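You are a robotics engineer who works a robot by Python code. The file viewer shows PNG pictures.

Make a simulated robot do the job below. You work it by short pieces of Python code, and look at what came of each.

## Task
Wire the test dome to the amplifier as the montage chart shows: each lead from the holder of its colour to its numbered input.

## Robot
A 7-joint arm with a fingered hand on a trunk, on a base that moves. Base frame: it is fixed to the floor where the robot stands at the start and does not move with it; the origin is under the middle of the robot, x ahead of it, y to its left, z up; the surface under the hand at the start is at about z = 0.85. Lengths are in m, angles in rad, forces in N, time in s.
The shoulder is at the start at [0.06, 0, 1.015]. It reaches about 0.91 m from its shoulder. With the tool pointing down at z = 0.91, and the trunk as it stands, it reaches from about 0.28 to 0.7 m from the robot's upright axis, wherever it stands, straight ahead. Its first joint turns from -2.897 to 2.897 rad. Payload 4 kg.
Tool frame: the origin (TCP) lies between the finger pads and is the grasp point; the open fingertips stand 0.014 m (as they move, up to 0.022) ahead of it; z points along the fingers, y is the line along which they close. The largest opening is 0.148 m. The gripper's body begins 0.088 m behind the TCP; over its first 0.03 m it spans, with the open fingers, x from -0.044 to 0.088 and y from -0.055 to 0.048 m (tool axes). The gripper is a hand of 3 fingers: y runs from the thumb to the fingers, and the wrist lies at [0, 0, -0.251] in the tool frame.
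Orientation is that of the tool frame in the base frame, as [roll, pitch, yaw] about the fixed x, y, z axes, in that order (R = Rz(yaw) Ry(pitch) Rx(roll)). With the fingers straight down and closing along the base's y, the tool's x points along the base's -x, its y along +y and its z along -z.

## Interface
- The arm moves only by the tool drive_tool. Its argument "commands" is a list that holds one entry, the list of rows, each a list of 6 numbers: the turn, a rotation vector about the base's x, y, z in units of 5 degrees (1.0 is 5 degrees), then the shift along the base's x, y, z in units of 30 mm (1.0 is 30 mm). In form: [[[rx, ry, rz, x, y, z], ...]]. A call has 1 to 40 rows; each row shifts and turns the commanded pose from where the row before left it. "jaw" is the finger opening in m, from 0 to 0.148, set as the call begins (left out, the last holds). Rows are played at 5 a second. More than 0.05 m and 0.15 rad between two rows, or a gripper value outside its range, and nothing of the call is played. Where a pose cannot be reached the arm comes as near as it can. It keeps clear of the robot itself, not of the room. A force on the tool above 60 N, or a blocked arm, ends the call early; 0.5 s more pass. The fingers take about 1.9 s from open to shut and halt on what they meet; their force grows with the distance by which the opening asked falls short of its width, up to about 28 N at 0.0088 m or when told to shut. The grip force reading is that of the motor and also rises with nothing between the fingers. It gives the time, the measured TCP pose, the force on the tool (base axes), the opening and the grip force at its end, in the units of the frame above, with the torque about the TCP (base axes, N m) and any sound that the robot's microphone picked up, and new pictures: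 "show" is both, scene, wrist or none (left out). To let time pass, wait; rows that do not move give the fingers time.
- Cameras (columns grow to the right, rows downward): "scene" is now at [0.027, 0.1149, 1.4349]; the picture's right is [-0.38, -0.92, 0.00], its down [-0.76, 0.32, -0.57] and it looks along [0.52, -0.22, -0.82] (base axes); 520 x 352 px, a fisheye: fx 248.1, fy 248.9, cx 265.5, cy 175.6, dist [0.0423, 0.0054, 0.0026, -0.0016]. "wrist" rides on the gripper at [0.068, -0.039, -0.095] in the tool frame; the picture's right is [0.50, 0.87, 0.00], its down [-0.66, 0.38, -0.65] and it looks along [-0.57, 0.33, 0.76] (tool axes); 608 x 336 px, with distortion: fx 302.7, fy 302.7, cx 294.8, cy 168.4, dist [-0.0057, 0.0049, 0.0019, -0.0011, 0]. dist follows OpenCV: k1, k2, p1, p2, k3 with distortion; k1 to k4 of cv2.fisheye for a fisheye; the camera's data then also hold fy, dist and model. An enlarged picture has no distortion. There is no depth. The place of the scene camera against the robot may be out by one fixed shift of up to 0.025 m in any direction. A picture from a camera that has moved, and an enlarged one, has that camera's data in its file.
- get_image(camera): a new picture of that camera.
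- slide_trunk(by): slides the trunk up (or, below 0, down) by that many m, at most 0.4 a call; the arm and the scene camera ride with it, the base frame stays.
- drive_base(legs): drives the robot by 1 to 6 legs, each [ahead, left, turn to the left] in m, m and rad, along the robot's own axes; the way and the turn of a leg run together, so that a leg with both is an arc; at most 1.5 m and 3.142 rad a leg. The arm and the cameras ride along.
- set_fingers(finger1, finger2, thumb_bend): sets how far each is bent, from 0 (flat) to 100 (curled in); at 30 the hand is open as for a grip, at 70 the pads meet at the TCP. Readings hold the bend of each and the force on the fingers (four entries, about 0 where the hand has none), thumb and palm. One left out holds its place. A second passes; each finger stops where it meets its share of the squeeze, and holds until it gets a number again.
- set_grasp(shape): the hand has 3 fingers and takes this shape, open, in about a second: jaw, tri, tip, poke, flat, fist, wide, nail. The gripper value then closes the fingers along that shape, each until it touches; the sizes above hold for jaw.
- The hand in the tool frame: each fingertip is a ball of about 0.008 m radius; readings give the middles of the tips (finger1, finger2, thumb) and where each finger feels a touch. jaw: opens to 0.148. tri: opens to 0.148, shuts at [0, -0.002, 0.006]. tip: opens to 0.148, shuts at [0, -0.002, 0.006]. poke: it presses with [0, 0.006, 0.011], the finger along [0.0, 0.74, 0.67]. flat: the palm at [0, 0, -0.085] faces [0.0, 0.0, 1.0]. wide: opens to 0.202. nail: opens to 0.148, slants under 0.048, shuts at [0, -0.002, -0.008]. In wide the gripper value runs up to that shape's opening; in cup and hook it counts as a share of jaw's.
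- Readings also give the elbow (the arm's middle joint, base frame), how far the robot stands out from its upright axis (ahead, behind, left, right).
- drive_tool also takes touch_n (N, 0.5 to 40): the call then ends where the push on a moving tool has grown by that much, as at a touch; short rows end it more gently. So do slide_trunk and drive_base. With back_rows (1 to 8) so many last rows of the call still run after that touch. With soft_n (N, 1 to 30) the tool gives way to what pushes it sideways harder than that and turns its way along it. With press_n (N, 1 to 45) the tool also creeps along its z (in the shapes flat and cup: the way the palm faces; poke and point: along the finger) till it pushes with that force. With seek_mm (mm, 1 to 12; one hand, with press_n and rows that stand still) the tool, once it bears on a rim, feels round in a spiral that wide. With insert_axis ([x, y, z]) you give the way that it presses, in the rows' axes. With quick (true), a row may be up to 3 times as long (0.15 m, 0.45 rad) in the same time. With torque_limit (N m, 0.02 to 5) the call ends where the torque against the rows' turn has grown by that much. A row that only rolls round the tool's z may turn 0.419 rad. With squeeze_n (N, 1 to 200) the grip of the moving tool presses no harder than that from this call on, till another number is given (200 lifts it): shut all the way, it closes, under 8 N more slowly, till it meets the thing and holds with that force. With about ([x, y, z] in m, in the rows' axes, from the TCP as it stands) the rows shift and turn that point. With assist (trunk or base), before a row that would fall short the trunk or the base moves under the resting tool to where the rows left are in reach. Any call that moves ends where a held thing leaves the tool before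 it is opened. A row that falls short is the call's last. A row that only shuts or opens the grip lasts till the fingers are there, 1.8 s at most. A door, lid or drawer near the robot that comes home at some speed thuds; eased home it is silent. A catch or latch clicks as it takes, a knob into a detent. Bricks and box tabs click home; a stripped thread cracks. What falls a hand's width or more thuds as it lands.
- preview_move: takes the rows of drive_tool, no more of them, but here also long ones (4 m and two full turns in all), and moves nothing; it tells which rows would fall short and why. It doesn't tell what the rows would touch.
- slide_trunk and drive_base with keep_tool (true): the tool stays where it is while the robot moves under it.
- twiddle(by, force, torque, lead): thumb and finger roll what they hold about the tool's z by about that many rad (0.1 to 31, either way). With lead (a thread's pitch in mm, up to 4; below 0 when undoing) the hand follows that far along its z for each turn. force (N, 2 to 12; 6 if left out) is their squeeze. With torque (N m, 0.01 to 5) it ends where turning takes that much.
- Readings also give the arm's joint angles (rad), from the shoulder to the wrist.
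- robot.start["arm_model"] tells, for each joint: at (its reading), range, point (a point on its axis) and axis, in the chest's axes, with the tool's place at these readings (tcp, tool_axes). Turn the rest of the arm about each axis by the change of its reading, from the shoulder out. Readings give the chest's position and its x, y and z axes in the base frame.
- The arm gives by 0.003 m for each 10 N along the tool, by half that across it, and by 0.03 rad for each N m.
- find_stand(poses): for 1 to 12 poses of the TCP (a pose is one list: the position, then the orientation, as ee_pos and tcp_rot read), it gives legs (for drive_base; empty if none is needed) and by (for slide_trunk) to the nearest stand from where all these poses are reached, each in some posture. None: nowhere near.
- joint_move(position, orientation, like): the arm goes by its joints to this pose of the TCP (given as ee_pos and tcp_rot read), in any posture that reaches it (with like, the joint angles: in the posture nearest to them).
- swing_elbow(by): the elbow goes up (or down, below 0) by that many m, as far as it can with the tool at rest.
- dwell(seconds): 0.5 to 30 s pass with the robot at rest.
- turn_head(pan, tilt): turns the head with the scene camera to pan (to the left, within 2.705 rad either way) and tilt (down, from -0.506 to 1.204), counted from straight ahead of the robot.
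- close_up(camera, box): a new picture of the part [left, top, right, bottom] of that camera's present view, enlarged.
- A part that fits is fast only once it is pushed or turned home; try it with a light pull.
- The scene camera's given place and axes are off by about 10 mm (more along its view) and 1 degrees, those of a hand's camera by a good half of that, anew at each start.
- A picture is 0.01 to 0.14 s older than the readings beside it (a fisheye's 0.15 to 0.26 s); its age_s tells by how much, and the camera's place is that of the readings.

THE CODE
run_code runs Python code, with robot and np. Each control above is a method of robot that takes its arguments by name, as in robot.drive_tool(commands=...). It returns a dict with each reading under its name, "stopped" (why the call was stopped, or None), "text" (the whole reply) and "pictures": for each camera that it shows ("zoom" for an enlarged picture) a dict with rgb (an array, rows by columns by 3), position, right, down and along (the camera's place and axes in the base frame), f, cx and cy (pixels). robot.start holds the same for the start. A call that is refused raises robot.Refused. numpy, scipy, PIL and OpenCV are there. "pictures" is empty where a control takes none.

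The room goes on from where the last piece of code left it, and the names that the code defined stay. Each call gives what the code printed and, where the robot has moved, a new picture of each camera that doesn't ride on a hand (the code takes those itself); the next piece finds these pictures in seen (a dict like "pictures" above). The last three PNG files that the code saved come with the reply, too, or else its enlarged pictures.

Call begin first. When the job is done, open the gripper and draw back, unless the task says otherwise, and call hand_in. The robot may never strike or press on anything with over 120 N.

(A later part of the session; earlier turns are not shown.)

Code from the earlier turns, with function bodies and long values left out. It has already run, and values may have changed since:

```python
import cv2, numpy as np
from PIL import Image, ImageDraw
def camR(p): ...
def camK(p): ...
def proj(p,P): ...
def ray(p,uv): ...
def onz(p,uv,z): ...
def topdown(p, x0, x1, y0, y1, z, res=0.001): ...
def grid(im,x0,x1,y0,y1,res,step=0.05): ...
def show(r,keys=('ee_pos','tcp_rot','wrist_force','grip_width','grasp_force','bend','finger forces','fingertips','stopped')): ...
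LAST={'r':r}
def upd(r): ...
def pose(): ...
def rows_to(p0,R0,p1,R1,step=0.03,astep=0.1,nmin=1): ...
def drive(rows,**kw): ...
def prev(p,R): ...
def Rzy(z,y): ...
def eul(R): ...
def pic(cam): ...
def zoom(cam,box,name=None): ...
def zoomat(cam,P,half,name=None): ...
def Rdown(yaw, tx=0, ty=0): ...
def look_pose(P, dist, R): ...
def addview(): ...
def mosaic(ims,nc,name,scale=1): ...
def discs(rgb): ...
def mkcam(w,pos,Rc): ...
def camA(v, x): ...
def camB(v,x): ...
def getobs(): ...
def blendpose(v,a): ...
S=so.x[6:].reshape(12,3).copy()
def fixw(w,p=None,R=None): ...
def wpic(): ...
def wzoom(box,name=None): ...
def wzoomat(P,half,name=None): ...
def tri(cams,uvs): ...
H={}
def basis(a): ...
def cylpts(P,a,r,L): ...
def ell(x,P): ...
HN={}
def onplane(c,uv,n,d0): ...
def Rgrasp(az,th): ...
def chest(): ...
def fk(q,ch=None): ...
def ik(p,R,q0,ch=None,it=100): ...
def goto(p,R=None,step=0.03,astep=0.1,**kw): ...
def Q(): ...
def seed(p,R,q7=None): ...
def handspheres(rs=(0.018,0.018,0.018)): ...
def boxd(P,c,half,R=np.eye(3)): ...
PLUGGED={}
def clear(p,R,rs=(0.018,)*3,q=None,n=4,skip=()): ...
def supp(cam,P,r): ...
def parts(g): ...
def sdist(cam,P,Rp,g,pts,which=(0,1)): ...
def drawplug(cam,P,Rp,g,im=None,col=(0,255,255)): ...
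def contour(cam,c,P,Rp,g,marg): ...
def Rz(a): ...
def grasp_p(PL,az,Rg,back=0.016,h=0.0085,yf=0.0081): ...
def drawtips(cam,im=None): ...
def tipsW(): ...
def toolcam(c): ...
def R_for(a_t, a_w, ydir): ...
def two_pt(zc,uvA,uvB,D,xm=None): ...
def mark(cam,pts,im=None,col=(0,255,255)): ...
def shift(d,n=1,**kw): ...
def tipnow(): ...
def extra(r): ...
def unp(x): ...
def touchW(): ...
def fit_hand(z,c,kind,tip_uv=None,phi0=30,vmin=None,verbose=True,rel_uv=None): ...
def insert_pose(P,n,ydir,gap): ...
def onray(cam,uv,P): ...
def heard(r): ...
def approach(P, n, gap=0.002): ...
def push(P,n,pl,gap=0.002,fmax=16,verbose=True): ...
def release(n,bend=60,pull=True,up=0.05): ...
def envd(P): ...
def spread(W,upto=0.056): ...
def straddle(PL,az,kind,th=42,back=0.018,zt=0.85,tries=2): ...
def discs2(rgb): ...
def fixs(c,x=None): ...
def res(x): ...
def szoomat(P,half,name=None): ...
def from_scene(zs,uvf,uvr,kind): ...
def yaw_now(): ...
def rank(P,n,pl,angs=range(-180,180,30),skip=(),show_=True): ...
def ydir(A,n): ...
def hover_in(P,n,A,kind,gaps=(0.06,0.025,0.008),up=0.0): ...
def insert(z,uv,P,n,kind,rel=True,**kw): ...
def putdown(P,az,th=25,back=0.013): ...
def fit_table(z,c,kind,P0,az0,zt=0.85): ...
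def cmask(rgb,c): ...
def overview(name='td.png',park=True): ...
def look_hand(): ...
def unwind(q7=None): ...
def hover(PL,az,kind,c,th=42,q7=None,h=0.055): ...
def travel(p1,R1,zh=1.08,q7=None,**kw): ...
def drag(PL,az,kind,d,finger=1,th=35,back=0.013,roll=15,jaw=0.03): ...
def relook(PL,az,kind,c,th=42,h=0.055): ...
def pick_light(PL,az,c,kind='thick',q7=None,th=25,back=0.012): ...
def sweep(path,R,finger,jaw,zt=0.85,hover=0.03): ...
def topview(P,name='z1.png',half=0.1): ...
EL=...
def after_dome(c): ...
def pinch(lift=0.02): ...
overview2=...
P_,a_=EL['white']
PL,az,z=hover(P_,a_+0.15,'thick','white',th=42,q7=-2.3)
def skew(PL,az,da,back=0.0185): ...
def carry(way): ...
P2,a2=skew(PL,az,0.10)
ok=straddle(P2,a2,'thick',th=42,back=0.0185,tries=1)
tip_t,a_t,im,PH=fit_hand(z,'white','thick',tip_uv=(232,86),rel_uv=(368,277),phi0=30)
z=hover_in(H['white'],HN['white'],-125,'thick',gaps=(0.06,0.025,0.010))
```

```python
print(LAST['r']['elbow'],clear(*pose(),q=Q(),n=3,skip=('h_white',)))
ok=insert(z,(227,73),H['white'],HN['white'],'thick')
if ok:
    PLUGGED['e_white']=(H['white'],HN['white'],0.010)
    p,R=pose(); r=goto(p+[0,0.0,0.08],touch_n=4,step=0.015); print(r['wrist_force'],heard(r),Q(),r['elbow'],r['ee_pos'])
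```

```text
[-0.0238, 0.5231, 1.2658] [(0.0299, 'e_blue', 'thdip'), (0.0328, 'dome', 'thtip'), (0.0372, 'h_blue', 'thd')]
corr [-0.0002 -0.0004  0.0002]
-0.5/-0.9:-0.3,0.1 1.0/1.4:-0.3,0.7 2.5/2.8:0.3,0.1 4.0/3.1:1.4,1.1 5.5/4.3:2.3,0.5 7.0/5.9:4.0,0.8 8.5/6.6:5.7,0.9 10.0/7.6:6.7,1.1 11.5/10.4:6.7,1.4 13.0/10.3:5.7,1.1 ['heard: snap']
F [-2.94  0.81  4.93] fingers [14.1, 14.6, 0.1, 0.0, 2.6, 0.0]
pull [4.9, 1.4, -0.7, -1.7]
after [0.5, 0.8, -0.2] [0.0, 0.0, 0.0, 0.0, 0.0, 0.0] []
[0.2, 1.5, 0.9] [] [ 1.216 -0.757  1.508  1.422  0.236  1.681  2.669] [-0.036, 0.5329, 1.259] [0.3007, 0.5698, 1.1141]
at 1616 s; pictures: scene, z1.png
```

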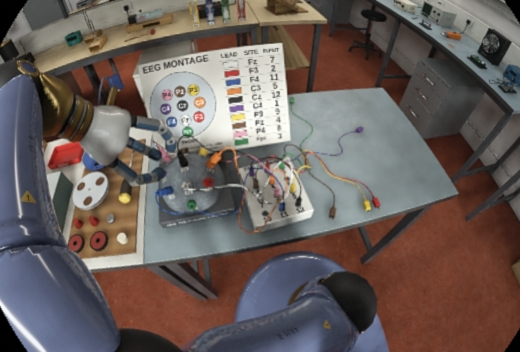

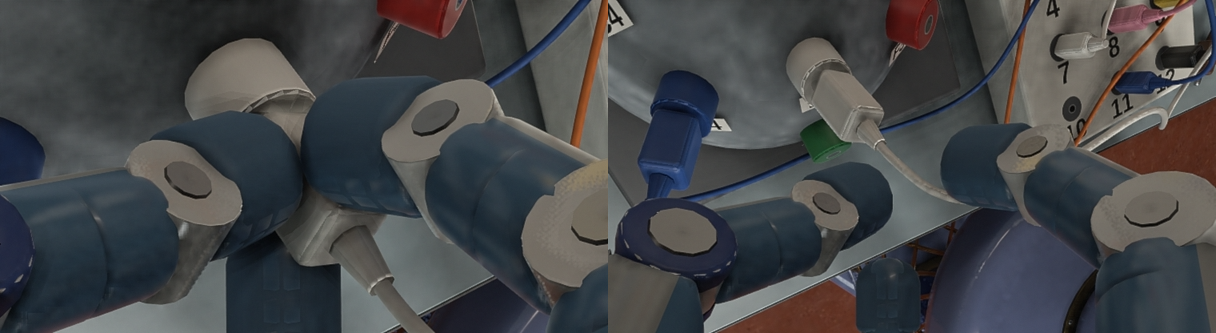

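```python
r=goto([0.28,0.50,1.2],Rdown(np.radians(-80)),step=0.02); print(Q(),r['elbow'])
r=goto([0.30,0.35,1.2],Rdown(np.radians(-40)),step=0.02); print(Q(),r['elbow'])
p=np.array([0.30,0.2,1.2]); R=Rdown(np.radians(-20)); q=seed(p,R,0)[0]; print(q)
r=upd(robot.joint_move(position=p.tolist(),orientation=eul(R),like=q.tolist())); print(Q(),r['stopped'])
ov=overview2()
```

```text
[ 0.579 -0.113  1.08   1.412  0.096  1.78   1.916] [0.0118, 0.3459, 1.347]
[ 0.546 -0.192  0.559  1.525  0.101  1.78   0.723] [-0.0057, 0.3363, 1.3499]
[ 0.3502 -0.1128  0.      1.4801 -0.0001  1.7742 -0.0022]
[ 0.424 -0.115  0.063  1.484  0.007  1.768 -0.012] None
q [ 0.826  0.229 -0.372  1.316  0.086  1.607 -0.136] elbow [0.0735, 0.2155, 1.3337] [(0.3728, 'p_black', 'forearm')]
at 1628 s; pictures: scene, td.png
```

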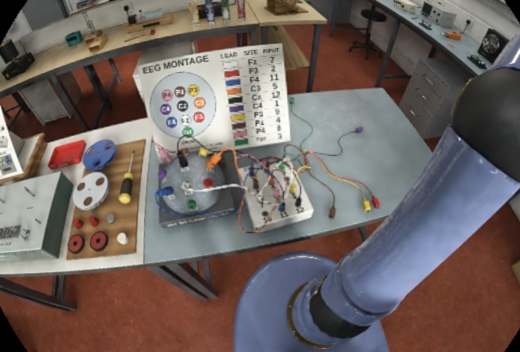

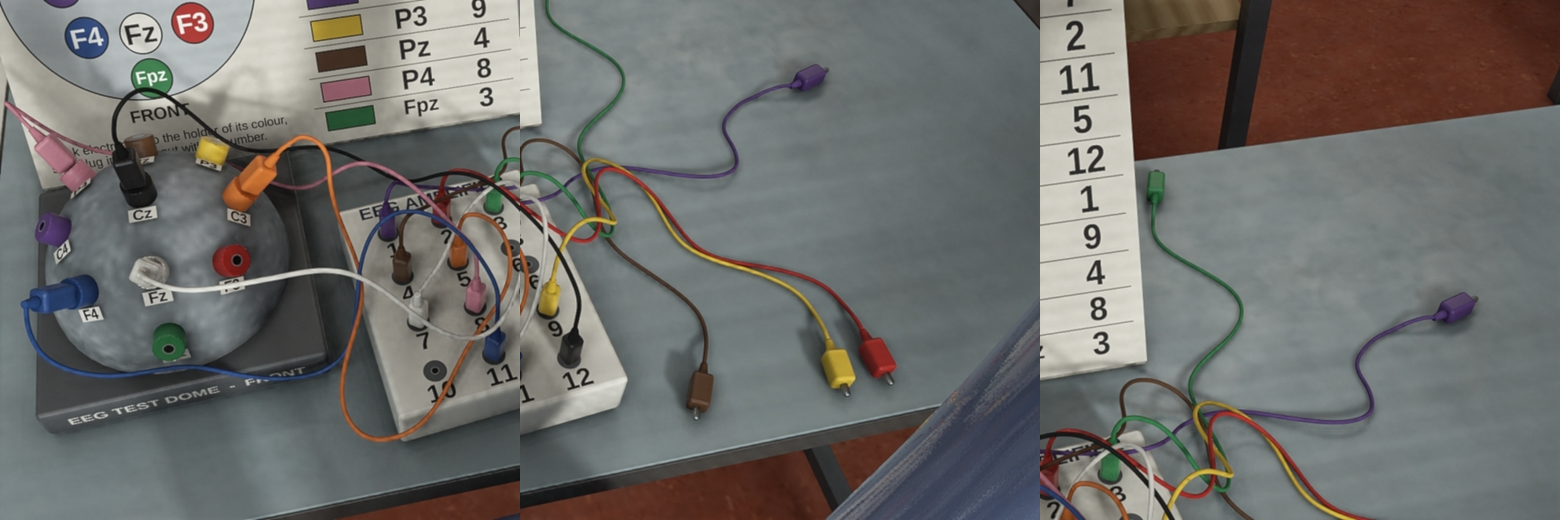

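```python
szoomat([0.40,0.25,0.88],30,'z3.png')
PL,az,z=hover(*EL['red'],'thick','red',th=42)
```

```text
[(0.121, 'amp', 'cam'), (0.1349, 'p_black', 'cam')]
q [ 0.377  0.539 -0.15   1.712 -0.257  1.559 -0.417] elbow [0.1962, 0.2262, 1.284] [(0.1322, 'amp', 'f1pip')]
fit red thick [0.2296 0.0721 3.1435] inl 191 n 193 med 0.65
at 1634 s; pictures: scene, z3.png, z1.png
```

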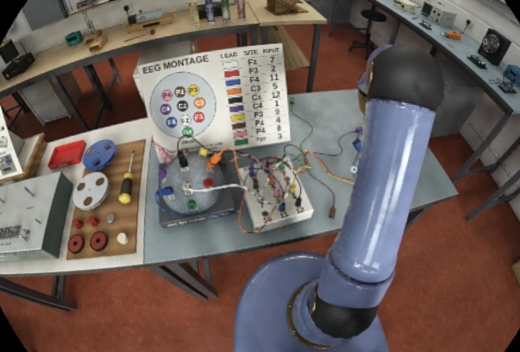

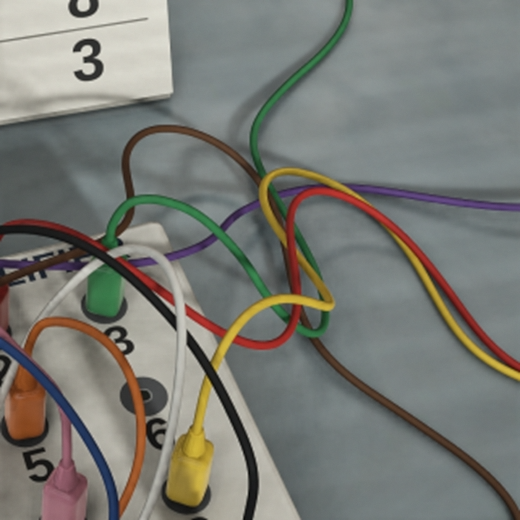

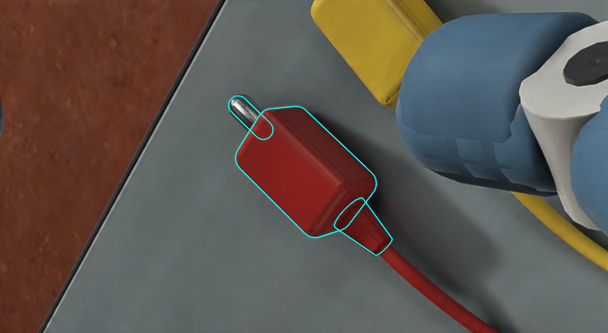

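```python
ok=straddle(PL,az,'thick',th=42,back=0.0185,tries=3)
if ok and pinch():
    p,R=pose(); goto(p+[0.03,0.02,0.09],step=0.015)
    if carry((([0.32,0.15,1.08],-10),([0.32,0.24,1.15],-50))):
        r=upd(robot.drive_base(legs=[[0,0.13,0]],touch_n=4)); print(r['robot x, y, heading'],r['stopped'])
        if carry((([0.30,0.42,1.11],-115),)): z=look_hand()
```

```text
STOPPED stopped in row 7: the force on the tool changed by as much as was asked; the commanded pose now lies on the row's line, as far along as the tool got
[0.2488 0.09   0.8717 0.2484 0.0513 0.8704] [1.8, 0.0, 0.0, 0.0, 0.0, 0.0] [[0.2535, 0.0957, 0.8655], None, None]
spread [0.0, 0.0, 0.0, 0.0, 0.0, 0.0] None
STOPPED stopped in row 11: the force on the tool changed by as much as was asked; the commanded pose now lies on the row's line, as far along as the tool got
[0.2503 0.0917 0.8584 0.2504 0.0542 0.8582] [0.2, 0.2, 0.0, 0.0, 0.0, 0.1] None
STOPPED stopped in row 3: the force on the tool changed by as much as was asked; the commanded pose now lies on the row's line, as far along as the tool got
[0.2481 0.0886 0.858  0.2478 0.0557 0.8578] [1.4, 1.2, 0.0, 0.0, 0.1, 0.0] [[0.2441, 0.0864, 0.8494], [0.2447, 0.0596, 0.8486], None]
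pinch [1.5, 1.5] [[0.245, 0.0813, 0.8548], [0.2466, 0.0645, 0.8556], None]
lift [1.4, 1.5] [[0.0064, 0.0061, 0.0072], [-0.0082, 0.0082, 0.007], None]
closed [12.1, 12.1, 0.0, 0.0, 3.3, 0.0] [[0.0122, 0.006, 0.0058], [-0.0134, 0.0057, 0.0055], [0.0007, -0.0059, 0.0041]] [[0.0072, 0.0063, 0.0066], [-0.0086, 0.0061, 0.0062], [-0.0005, -0.0012, 0.0079]]
[0.32 0.15 1.08] [1.0, -0.3, -0.5] [] -0.3
[0.32 0.24 1.15] [-0.3, -0.2, -0.6] [] 0.7
[-0.0441, 0.4326, -0.0] None
[0.3  0.42 1.11] [-0.2, -0.1, -0.1] [] 1.9
hold [12.7, 12.9, 0.0, 0.0, 2.4, 0.0] [0.08, -0.08, -0.15]
at 1677 s; pictures: scene, z2.png, z1.png
```

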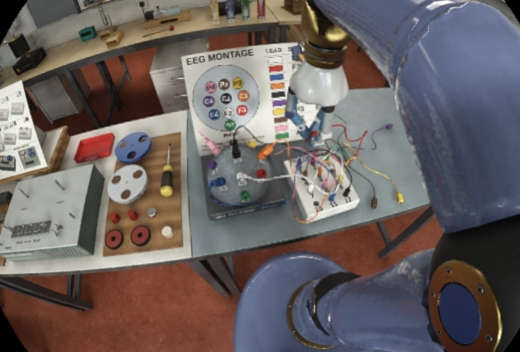

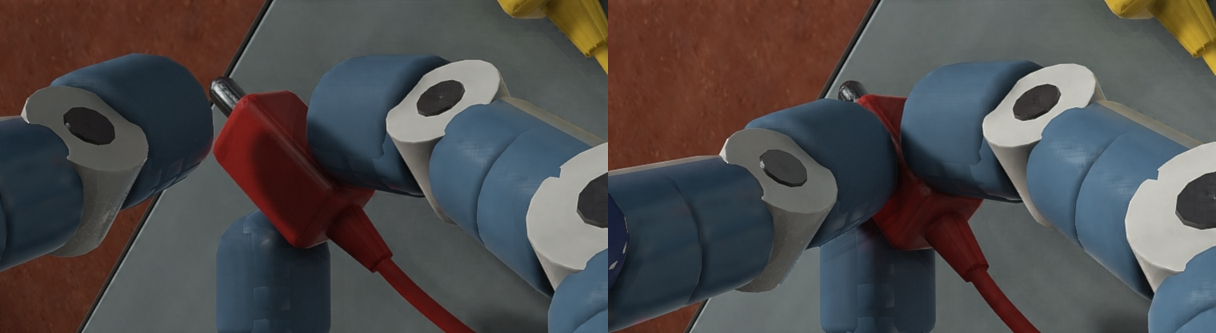

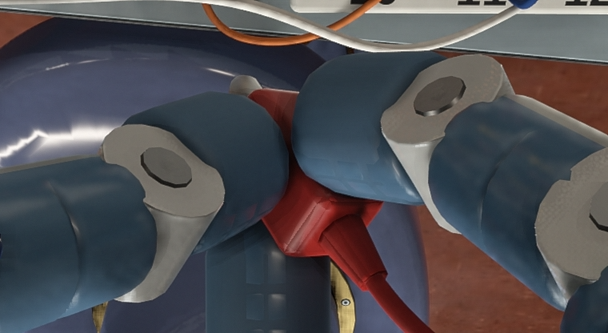

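```python
tip_t,a_t,im,PH=fit_hand(z,'red','thick',tip_uv=(242,87),rel_uv=(373,278),phi0=30)
Image.fromarray(im).save('z2.png')
rank(H['red'],HN['red'],0.010,angs=range(-150,-100,15),skip=('h_red',))
z=hover_in(H['red'],HN['red'],-132,'thick',gaps=(0.018,0.018,0.010),up=0.06)
```

```text
in hand: back 0.0194 side -0.0004 off 0.0040 phi 32.8 yaw -0.6 roll 1.3 n 107 med 0.63 extra [-2.3 -0.4  0.3  0.1  2.4  0.   2.9] tip [-0.001  -0.0067  0.0332] a [-0.0109 -0.5421  0.8402]
-150 ik 0.000 q [ 0.1 -0.1  0.   2.2  0.4  1.   2.3] [(0.0197, 'dome', 'thtip'), (0.0264, 'e_orange', 'thdip'), (0.0284, 'h_orange', 'thdip')]
-135 ik 0.000 q [-0.  -0.1  0.   2.3  0.3  0.9  2.2] [(0.0196, 'dome', 'thtip'), (0.0284, 'e_black', 'thpip'), (0.0322, 'e_white', 'thdip')]
-120 ik 0.000 q [-0.1 -0.2 -0.   2.3  0.1  0.7  2.2] [(0.0196, 'dome', 'thtip'), (0.0231, 'e_white', 'thdip'), (0.0259, 'h_white', 'thdip')]
-105 ik 0.000 q [-0.2 -0.3 -0.   2.4 -0.1  0.6  2.2] [(0.0139, 'e_white', 'thm'), (0.0196, 'dome', 'thtip'), (0.02, 'h_white', 'thdip')]
q [ 0.293 -0.229  0.26   2.278  0.321  0.916  2.094] F [0.43, 0.05, 0.05] [9.1, 9.2, 0.0, 0.1, 5.8, 0.0]
pred [[232.631  61.564]]
at 1683 s; pictures: scene, z2.png, z1.png
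```

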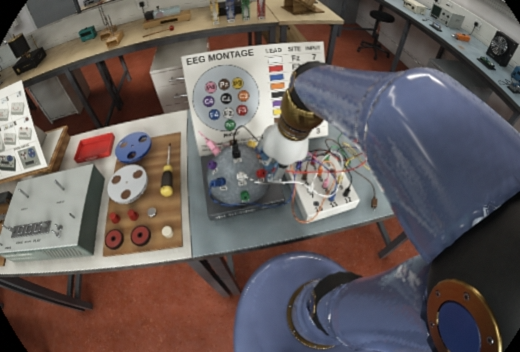

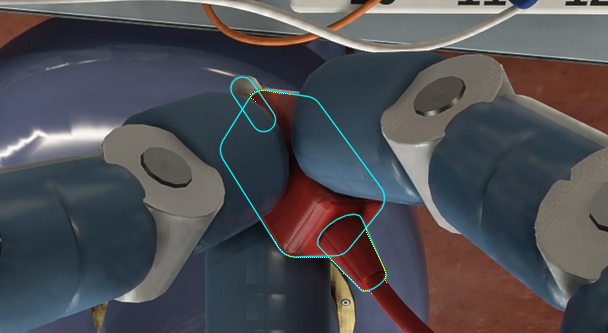

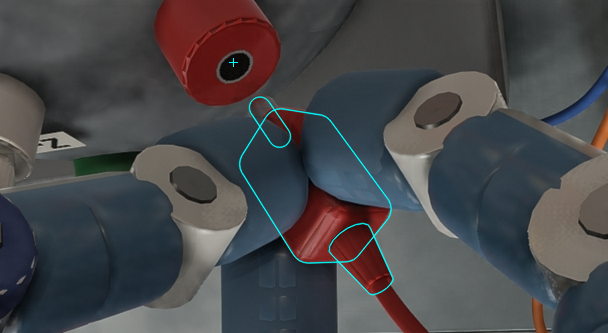

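```python
ok=insert(z,(234,66),H['red'],HN['red'],'thick')
print(ok)
```

```text
corr [-0.0008 -0.0001  0.0002]
-0.5/0.0:-0.2,0.3 1.0/2.5:0.4,0.1 2.5/2.8:1.6,0.5 4.0/4.2:2.7,1.2 5.5/3.9:3.3,1.4 7.0/6.3:5.7,1.0 8.5/5.9:7.4,1.2 10.0/8.2:7.2,1.9 11.5/10.8:6.1,0.7 ['heard: snap']
F [-2.95 -2.83  4.52] fingers [10.3, 11.0, 0.0, 0.1, 6.5, 0.0]
pull [2.0, 1.1, -0.6, -2.8]
after [0.8, -0.6, -0.5] [0.0, 0.0, 0.0, 0.0, 0.0, 0.0] []
True
at 1697 s; pictures: scene, z1.png
```

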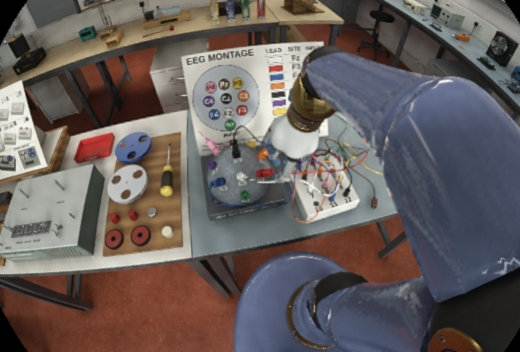

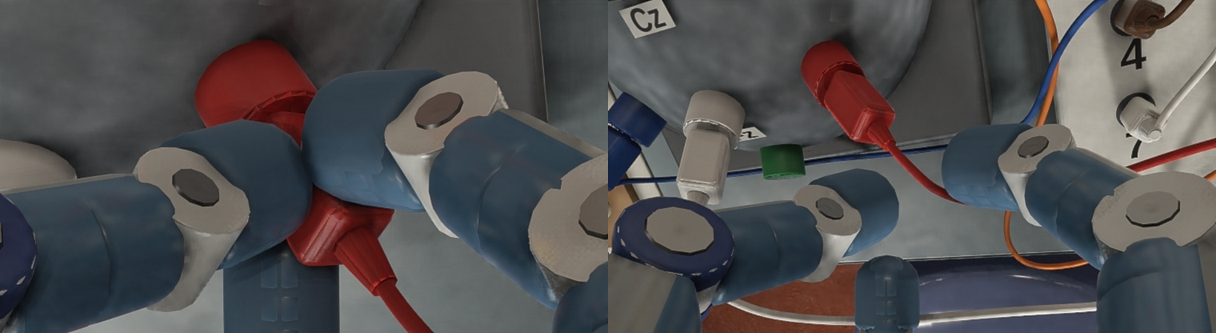

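```python
PLUGGED['e_red']=(H['red'],HN['red'],0.010)
p,R=pose()
r=shift(np.array([0,0,0.07]),4,touch_n=4)
print(pose()[0])
travel(np.array([0.33,0.25,1.17]),Rdown(0),zh=1.16,jaw=0.06)
r=robot.drive_base(legs=[[0,-0.12,0]]); upd(r) if False else None
print(r['text'][:600])
import inspect
```

```text
[0.3126 0.4697 1.0886]
q [ 0.374  0.051 -0.162  1.405  0.007  1.691 -0.538] elbow [0.0566, 0.4097, 1.3464] [(0.2375, 'p_yellow', 'f1tip')]
time_s: 1708.9
ee_pos: [0.3295, 0.1295, 1.1678]
tcp_rot: [3.139, 0.007, 1.572]
wrist_force: [0.2, -0.4, 1.1]
moment: [0.01, 0.0, 0.01]
grip_width: 0.0596
grasp_force: 0.0
shape: jaw
bend: [54.0, 54.0, 54.0]
finger forces: [0.1, 0.1, 0.0, 0.0, 0.0, 0.0]
fingertips: [[0.0324, 0.0187, 0.0059], [-0.0322, 0.0192, 0.0064], [-0.0002, -0.0379, 0.0055]]
joint angles: [0.37, 0.044, -0.162, 1.414, 0.002, 1.677, -0.534]
elbow: [0.0552, 0.2892, 1.346]
trunk travel left (down, up): [-0.446, 0.144]
robot x, y, heading: [-0.0468, 0.3143, -0.002]
stands out: [0.43, 0.32, 0.323, 0.283]
chest position: [-0.0491,
at 1709 s; pictures: scene
```

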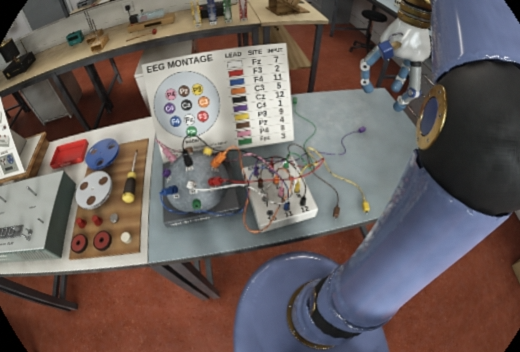

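```python
upd(r); unwind(); ov=overview2()
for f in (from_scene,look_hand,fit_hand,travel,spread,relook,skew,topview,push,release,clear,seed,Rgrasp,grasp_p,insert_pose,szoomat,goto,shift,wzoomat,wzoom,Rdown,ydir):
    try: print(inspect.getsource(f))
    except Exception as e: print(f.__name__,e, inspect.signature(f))
print(EL); print(H); print(HN); print(S)
```

```text
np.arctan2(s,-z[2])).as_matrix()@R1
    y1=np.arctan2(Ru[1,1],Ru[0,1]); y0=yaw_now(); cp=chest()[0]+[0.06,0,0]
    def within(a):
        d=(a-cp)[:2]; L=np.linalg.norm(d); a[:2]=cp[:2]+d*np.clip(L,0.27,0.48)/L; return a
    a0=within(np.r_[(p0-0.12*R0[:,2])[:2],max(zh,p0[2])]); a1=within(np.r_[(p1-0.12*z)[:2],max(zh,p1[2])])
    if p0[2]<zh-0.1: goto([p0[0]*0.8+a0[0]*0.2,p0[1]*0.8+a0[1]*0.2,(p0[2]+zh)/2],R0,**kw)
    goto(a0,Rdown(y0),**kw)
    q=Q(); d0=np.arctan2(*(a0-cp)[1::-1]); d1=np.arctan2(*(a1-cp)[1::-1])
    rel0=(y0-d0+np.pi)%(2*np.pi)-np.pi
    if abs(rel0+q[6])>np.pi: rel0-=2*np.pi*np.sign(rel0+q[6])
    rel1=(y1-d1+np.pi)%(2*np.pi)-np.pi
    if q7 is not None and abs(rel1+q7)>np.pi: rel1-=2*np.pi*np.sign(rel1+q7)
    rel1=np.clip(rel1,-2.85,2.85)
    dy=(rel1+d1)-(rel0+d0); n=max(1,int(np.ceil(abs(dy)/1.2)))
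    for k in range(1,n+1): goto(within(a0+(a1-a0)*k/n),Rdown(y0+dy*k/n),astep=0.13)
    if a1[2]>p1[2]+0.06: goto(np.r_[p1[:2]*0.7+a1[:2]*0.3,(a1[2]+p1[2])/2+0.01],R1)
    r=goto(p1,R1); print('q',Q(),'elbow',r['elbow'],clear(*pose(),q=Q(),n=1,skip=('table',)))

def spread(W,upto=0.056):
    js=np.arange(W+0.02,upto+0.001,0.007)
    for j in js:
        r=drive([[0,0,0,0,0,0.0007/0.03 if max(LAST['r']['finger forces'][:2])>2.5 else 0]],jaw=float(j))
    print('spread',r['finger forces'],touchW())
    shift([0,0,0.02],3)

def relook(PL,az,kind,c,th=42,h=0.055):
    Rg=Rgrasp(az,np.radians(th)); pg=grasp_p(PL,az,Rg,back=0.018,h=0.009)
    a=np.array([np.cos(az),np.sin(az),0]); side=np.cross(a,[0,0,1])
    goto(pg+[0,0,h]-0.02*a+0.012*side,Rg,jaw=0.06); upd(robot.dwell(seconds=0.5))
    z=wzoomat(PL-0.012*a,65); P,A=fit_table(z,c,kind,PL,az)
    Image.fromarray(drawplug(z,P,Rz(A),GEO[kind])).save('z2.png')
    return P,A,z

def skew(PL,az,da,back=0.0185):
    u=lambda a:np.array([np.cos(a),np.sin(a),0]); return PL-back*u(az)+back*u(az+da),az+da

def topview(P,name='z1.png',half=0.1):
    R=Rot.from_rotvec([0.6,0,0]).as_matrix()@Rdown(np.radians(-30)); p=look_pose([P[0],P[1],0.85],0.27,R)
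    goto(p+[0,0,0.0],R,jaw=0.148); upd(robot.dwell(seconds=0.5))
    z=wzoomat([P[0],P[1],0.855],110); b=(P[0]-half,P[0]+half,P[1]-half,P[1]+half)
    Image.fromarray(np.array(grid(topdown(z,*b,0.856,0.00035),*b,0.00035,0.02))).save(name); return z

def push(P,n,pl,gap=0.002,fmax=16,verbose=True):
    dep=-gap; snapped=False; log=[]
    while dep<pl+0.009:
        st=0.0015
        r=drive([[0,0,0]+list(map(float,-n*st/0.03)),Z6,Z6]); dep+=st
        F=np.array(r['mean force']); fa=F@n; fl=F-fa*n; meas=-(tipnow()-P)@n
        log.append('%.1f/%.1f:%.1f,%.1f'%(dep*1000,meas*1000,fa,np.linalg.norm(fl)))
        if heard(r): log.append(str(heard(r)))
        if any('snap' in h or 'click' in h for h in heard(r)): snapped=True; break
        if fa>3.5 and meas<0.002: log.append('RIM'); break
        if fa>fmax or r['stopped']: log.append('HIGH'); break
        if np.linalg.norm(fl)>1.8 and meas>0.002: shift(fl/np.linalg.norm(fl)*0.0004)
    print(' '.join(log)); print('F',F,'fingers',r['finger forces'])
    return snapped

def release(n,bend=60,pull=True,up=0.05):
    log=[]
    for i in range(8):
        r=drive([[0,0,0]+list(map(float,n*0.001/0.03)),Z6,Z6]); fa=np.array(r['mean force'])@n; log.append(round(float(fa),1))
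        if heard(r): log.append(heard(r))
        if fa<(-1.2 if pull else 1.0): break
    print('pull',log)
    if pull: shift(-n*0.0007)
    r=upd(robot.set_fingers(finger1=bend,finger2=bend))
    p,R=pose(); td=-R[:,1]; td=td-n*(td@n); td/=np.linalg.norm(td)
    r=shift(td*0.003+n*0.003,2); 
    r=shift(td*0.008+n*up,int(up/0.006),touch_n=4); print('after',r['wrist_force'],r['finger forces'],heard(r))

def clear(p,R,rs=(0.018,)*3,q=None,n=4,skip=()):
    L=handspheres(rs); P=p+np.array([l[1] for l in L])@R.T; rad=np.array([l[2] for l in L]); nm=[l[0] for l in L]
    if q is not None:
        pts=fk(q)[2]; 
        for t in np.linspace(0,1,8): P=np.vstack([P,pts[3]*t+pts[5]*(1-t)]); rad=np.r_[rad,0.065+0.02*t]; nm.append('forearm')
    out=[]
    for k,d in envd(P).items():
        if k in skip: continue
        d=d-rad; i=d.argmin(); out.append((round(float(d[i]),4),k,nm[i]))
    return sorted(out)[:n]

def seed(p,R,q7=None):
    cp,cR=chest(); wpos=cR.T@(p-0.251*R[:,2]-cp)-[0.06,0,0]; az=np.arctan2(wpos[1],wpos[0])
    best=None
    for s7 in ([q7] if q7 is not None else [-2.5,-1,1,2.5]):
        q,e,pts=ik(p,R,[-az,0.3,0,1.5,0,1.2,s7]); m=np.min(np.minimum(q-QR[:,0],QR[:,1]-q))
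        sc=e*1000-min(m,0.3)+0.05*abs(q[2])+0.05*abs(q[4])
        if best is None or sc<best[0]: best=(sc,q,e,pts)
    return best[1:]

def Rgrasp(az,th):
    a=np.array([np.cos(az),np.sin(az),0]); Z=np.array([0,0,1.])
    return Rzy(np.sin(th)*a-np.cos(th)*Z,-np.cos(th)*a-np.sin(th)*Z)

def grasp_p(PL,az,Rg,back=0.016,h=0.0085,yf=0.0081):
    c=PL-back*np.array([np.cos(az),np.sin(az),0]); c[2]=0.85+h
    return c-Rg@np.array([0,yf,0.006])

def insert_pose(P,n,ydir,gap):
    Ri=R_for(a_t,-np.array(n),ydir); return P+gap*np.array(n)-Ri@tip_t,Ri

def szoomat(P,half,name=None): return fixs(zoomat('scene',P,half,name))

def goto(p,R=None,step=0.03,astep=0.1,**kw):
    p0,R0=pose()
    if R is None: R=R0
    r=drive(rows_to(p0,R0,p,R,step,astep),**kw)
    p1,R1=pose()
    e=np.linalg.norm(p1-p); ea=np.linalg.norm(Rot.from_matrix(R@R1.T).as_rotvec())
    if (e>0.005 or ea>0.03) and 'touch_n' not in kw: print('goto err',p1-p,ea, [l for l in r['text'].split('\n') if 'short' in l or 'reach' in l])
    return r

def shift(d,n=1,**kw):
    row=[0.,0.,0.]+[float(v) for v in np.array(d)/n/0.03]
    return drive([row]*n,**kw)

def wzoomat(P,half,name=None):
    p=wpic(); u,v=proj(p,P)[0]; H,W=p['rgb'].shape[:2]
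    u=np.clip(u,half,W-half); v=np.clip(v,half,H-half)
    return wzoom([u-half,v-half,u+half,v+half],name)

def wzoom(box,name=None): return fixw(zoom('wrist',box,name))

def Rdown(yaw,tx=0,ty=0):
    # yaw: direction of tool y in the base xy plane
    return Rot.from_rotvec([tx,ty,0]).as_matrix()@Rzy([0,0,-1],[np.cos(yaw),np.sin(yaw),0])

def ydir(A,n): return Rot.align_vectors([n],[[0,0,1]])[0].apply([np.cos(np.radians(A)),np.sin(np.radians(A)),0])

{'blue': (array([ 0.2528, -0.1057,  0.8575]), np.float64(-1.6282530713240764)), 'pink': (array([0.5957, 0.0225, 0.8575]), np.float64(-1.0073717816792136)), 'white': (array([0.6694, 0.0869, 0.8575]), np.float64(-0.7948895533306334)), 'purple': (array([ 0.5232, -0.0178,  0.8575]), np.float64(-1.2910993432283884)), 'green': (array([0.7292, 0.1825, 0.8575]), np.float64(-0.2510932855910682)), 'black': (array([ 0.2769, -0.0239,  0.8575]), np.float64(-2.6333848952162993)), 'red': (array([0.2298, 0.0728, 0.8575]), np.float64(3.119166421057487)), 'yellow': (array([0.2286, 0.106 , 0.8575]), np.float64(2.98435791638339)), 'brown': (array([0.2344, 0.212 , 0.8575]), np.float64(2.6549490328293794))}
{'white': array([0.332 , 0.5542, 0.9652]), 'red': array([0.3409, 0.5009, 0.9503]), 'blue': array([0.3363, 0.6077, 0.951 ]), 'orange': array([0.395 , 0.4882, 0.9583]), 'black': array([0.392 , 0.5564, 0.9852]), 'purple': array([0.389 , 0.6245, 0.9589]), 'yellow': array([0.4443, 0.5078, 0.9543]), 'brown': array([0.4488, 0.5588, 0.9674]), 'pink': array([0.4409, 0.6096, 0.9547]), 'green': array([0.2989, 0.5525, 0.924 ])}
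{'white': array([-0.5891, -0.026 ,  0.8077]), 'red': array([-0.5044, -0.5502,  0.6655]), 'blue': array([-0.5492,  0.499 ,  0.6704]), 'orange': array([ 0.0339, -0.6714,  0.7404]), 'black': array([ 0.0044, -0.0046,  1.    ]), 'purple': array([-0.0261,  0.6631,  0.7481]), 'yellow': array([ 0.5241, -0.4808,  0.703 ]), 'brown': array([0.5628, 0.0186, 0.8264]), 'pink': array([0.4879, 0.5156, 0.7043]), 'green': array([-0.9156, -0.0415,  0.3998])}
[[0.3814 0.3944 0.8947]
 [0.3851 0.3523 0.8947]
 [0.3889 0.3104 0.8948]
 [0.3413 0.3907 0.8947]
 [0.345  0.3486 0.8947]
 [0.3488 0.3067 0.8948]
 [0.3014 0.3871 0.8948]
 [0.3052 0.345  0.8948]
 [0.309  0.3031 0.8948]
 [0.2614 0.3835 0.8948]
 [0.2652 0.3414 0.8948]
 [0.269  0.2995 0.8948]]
at 1714 s; pictures: scene, td.png
```

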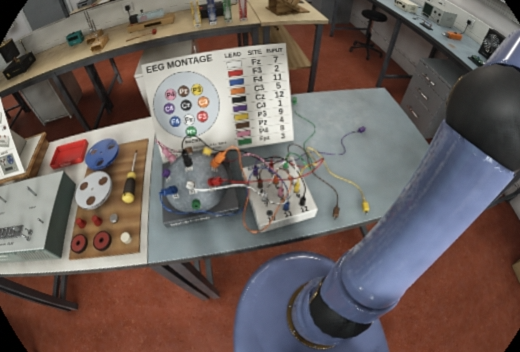

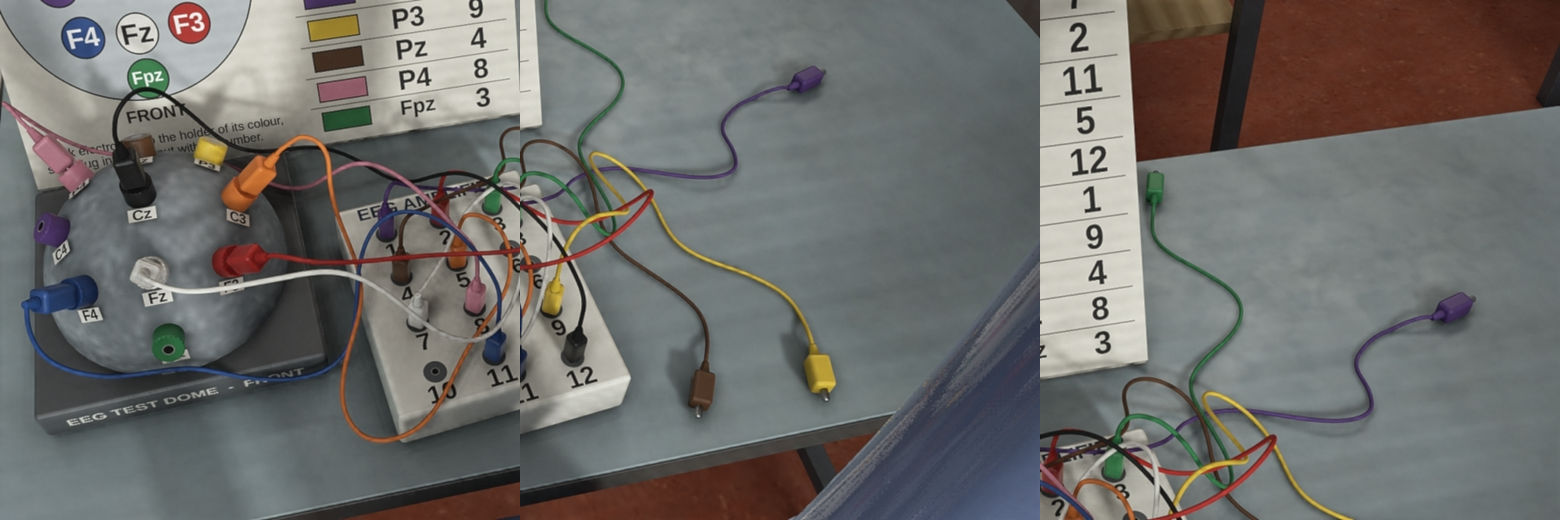

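```python
EL['yellow']=from_scene(ov[1],(825-520,393),(815-520,352),'thick')
EL['brown']=from_scene(ov[1],(699-520,409),(706-520,370),'thick')
print(EL['yellow'],EL['brown'])
za=szoomat([0.42,0.24,0.87],30); zb=szoomat([0.35,0.33,0.92],35)
mosaic([za['rgb'],zb['rgb']],2,'z1.png')
```

```text
(array([0.2226, 0.1226, 0.8575]), np.float64(2.9032829664939723)) (array([0.2293, 0.2144, 0.8575]), np.float64(2.6118684994948453))
at 1714 s; pictures: z1.png
```

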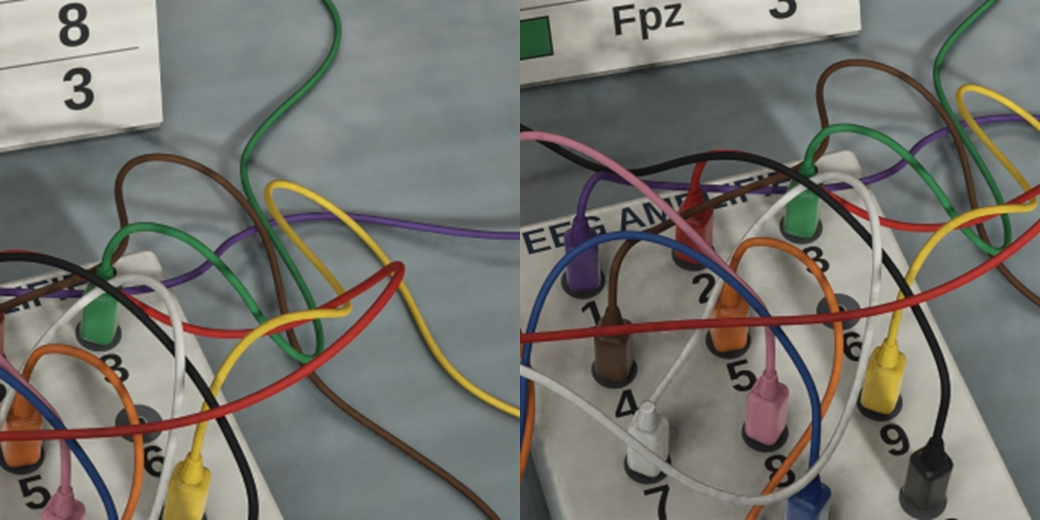

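```python
PL,az=EL['yellow']
PL,az,z=hover(PL,az,'thick','yellow',th=43)
print(PL,np.degrees(az))
```

```text
[(0.0941, 'amp', 'cam'), (0.1046, 'p_black', 'cam')]
q [ 0.353  0.538 -0.204  1.724 -0.12   1.607 -0.288] elbow [0.1989, 0.2364, 1.2837] [(0.1036, 'amp', 'f1pip')]
fit yellow thick [0.2259 0.1234 2.9263] inl 194 n 197 med 0.46
[0.2259 0.1234 0.8575] 167.6648980749087
at 1720 s; pictures: scene, z1.png
```

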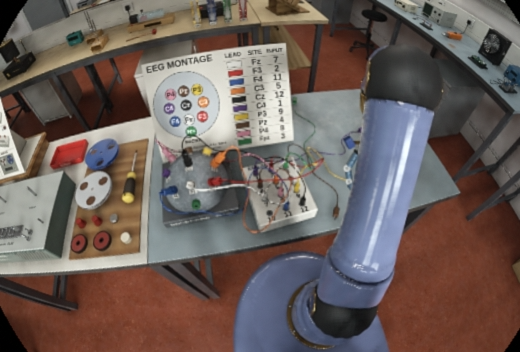

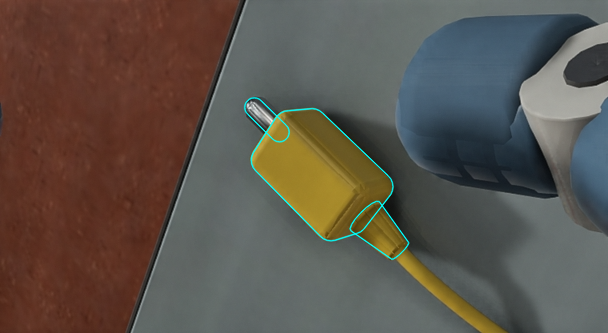

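```python
ok=straddle(PL,az,'thick',th=43,back=0.0185,tries=2)
if ok:
    ok=pinch()
    if ok:
        p,R=pose(); r=goto(p+[0.03,-0.02,0.08],R,step=0.015,touch_n=3.5); print(r['wrist_force'],r['finger forces'])
print(ok)
```

```text
STOPPED stopped in row 11: the force on the tool changed by as much as was asked; the commanded pose now lies on the row's line, as far along as the tool got
[0.25   0.1381 0.8588 0.2416 0.1014 0.8575] [0.7, 0.4, 0.1, 0.0, 0.1, 0.1] [[0.2452, 0.1366, 0.8499], [0.2387, 0.1056, 0.8499], None]
STOPPED stopped in row 3: the force on the tool changed by as much as was asked; the commanded pose now lies on the row's line, as far along as the tool got
[0.2471 0.137  0.8583 0.2399 0.1042 0.8591] [0.6, 1.1, 0.0, 0.1, 0.1, 0.0] [[0.2423, 0.1338, 0.8507], [0.2374, 0.1082, 0.8496], None]
pinch [1.5, 1.7] [[0.242, 0.1319, 0.8513], [0.2366, 0.11, 0.8517], None]
pinch [2.4, 2.2] [[0.243, 0.1288, 0.8596], [0.2399, 0.1128, 0.8602], None]
lift [2.3, 2.2] [[0.0083, 0.0068, 0.0066], [-0.0068, 0.0075, 0.0067], None]
closed [12.6, 12.6, 0.0, 0.0, 3.4, 0.0] [[0.0131, 0.0056, 0.0064], [-0.0127, 0.0063, 0.006], [0.0009, -0.0064, 0.0051]] [[0.0077, 0.0053, 0.0072], [-0.0078, 0.007, 0.0058], [0.0006, -0.0002, 0.008]]
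[-0.3, -0.6, -0.6] [12.7, 12.9, 0.1, 0.0, 3.3, 0.0]
True
at 1740 s; pictures: scene, z2.png
```

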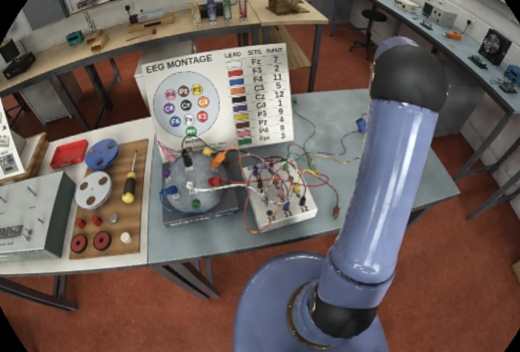

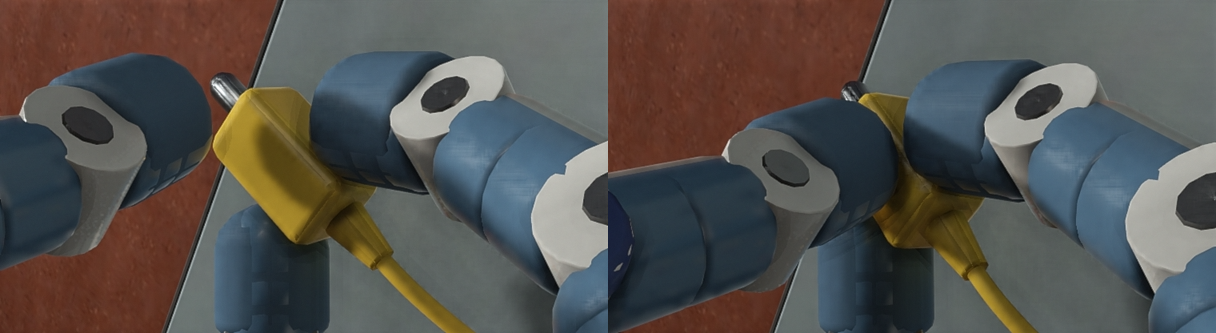

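```python
ok=carry((([0.34,0.07,0.98],-20),([0.45,0.10,1.0],-25),([0.47,0.2,1.05],-35)))
z=look_hand()
zs=szoomat([0.40,0.25,0.93],60,'z2.png')
```

```text
[0.34 0.07 0.98] [-0.2, -0.8, -0.2] [] -0.3
[0.45 0.1  1.  ] [-0.4, 0.5, -0.1] [] -0.1
[0.47 0.2  1.05] [-0.1, 0.1, 0.2] [] 0.3
hold [12.7, 12.9, 0.0, 0.0, 3.0, 0.0] [-0.1, 0.2, -0.11]
at 1756 s; pictures: scene, z1.png, z2.png
```

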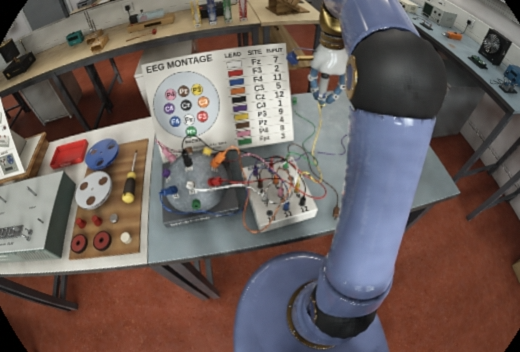

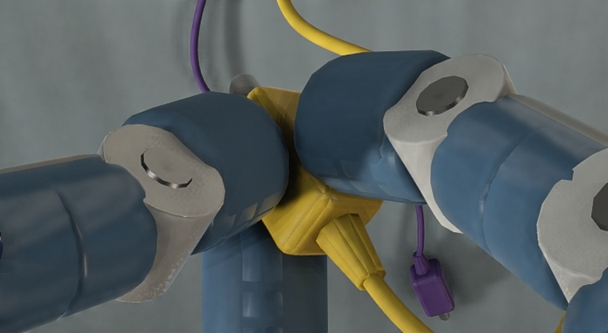

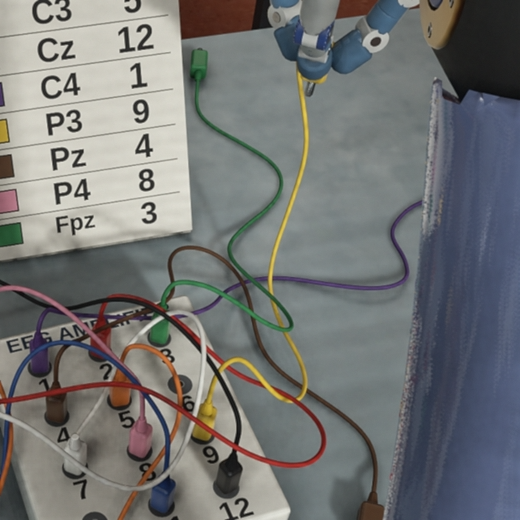

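```python
tip_t,a_t,im,PH=fit_hand(z,'yellow','thick',tip_uv=(242,86),rel_uv=(372,277),phi0=30)
Image.fromarray(im).save('z1.png')
zs=szoomat([0.41,0.24,0.89],26,'z2.png')
```

```text
in hand: back 0.0195 side -0.0003 off 0.0032 phi 32.1 yaw -0.9 roll 0.7 n 109 med 0.46 extra [-1.9 -0.6  0.2 -1.5  1.3 -1.1  2.2] tip [-0.0006 -0.007   0.0329] a [-0.0163 -0.5309  0.8473]
at 1756 s; pictures: z1.png, z2.png
```

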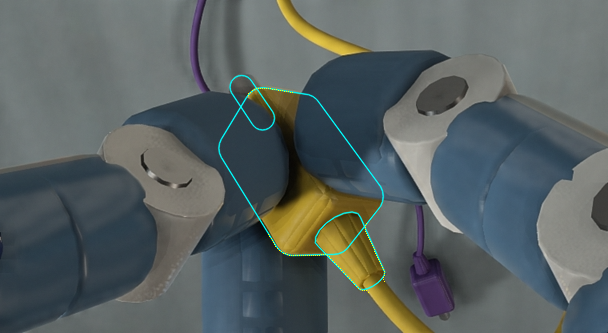

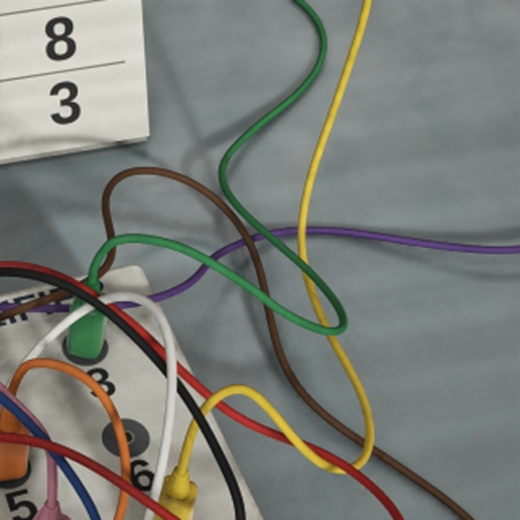

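```python
ok=carry((([0.40,0.08,1.10],-40),([0.36,0.12,1.20],-45),([0.38,0.28,1.24],-45)))
zs=szoomat([0.38,0.28,0.97],70,'z2.png')
rank(H['yellow'],HN['yellow'],0.010,angs=range(-90,10,15),skip=('h_yellow',))
```

```text
[0.4  0.08 1.1 ] [0.3, -0.3, -0.1] [] 0.1
[0.36 0.12 1.2 ] [-0.2, -0.5, -0.7] [] 0.2
[0.38 0.28 1.24] [-0.1, 0.1, 0.6] [] 0.7
-90 ik 0.000 q [-0.3  0.9  0.   0.8  0.1  2.   1.8] [(0.0135, 'chart', 'cam'), (0.0137, 'h_brown', 'thdip'), (0.0198, 'dome', 'thtip')]
-75 ik 0.000 q [-0.3  0.7  0.   1.1  0.1  1.7  1.5] [(0.0165, 'h_brown', 'thdip'), (0.0198, 'dome', 'thtip'), (0.0286, 'e_orange', 'f2dip')]
-60 ik 0.000 q [-0.3  0.6 -0.   1.3  0.1  1.5  1.3] [(0.0198, 'dome', 'thtip'), (0.0217, 'h_brown', 'thdip'), (0.027, 'e_orange', 'f2dip')]
-45 ik 0.000 q [-0.3  0.5  0.   1.4  0.2  1.4  1. ] [(0.0199, 'dome', 'thtip'), (0.0232, 'e_black', 'thpip'), (0.0277, 'e_orange', 'f2dip')]
-30 ik 0.000 q [-0.3  0.4  0.   1.6  0.3  1.2  0.7] [(0.0199, 'dome', 'thtip'), (0.0266, 'e_black', 'thpip'), (0.0301, 'e_orange', 'thdip')]
-15 ik 0.000 q [-0.2  0.3  0.   1.7  0.4  1.1  0.4] [(0.0199, 'dome', 'thtip'), (0.021, 'e_orange', 'thdip'), (0.0245, 'h_orange', 'thdip')]
0 ik 0.000 q [-0.1  0.3 -0.   1.8  0.6  1.1 -0. ] [(0.0126, 'e_orange', 'thm'), (0.0187, 'h_orange', 'thdip'), (0.0199, 'dome', 'thtip')]
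at 1774 s; pictures: scene, z2.png
```

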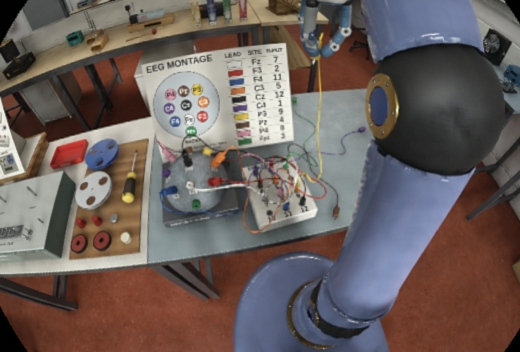

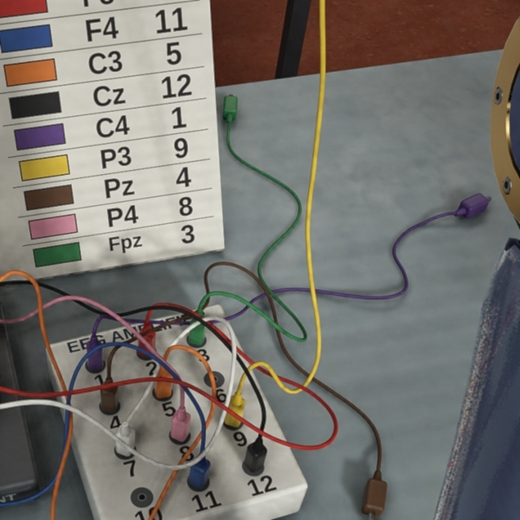

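```python
pi_,Ri=insert_pose(H['yellow'],HN['yellow'],ydir(-45,HN['yellow']),0.06); print(pi_)
ok=carry((([0.44,0.38,1.16],-45),))
r=goto(pi_+[0,0,0.05],Ri,step=0.015,touch_n=4); print(r['wrist_force'],clear(*pose(),q=Q(),n=3))
z=hover_in(H['yellow'],HN['yellow'],-45,'thick',gaps=(0.05,),up=0)
c=wpic(); Image.fromarray(c['rgb']).save('z2.png'); zs=szoomat([0.43,0.5,0.98],40,'z3.png')
```

```text
[0.4867 0.4696 1.0269]
[0.44 0.38 1.16] [-0.2, -0.3, 0.4] [] 0.9
[-0.2, -0.1, -0.8] [(0.0821, 'chart', 'f1pip'), (0.1094, 'e_orange', 'thtip'), (0.1096, 'e_black', 'thd')]
q [-0.199  0.531  0.052  1.213  0.166  1.532  1.007] F [0.08, 0.43, -0.59] [13.0, 13.0, 0.0, 0.1, 2.2, 0.0]
pred [[165.3387 -46.0949]]
at 1788 s; pictures: scene, z1.png, z2.png, z3.png
```

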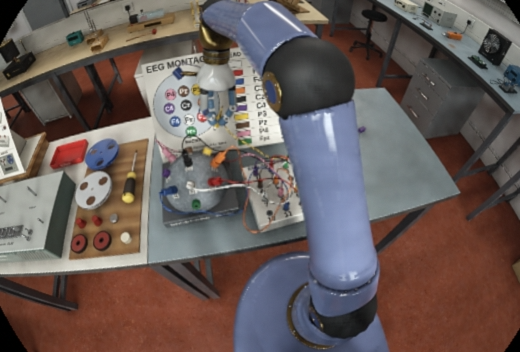

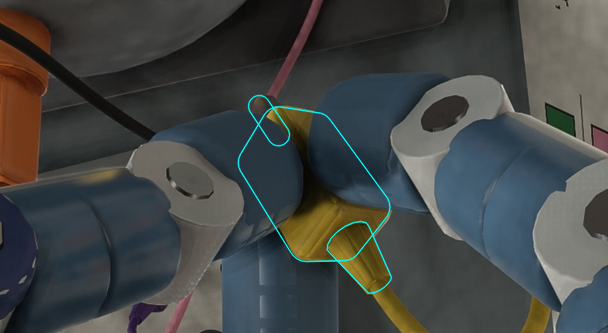

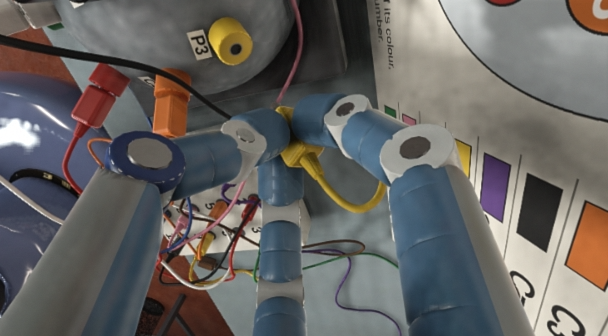

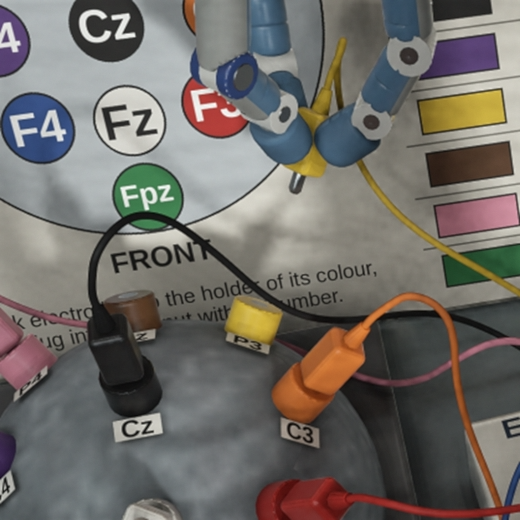

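```python
z=hover_in(H['yellow'],HN['yellow'],-45,'thick',gaps=(0.04,0.025,0.010),up=0)
zs=szoomat([0.43,0.5,0.98],30,'z3.png')
```

```text
q [-0.236  0.494  0.063  1.353  0.169  1.422  1.035] F [0.37, 0.04, 0.23] [13.0, 13.0, 0.0, 0.1, 2.2, 0.0]
pred [[234.2908  64.3562]]
at 1791 s; pictures: scene, z1.png, z3.png
```

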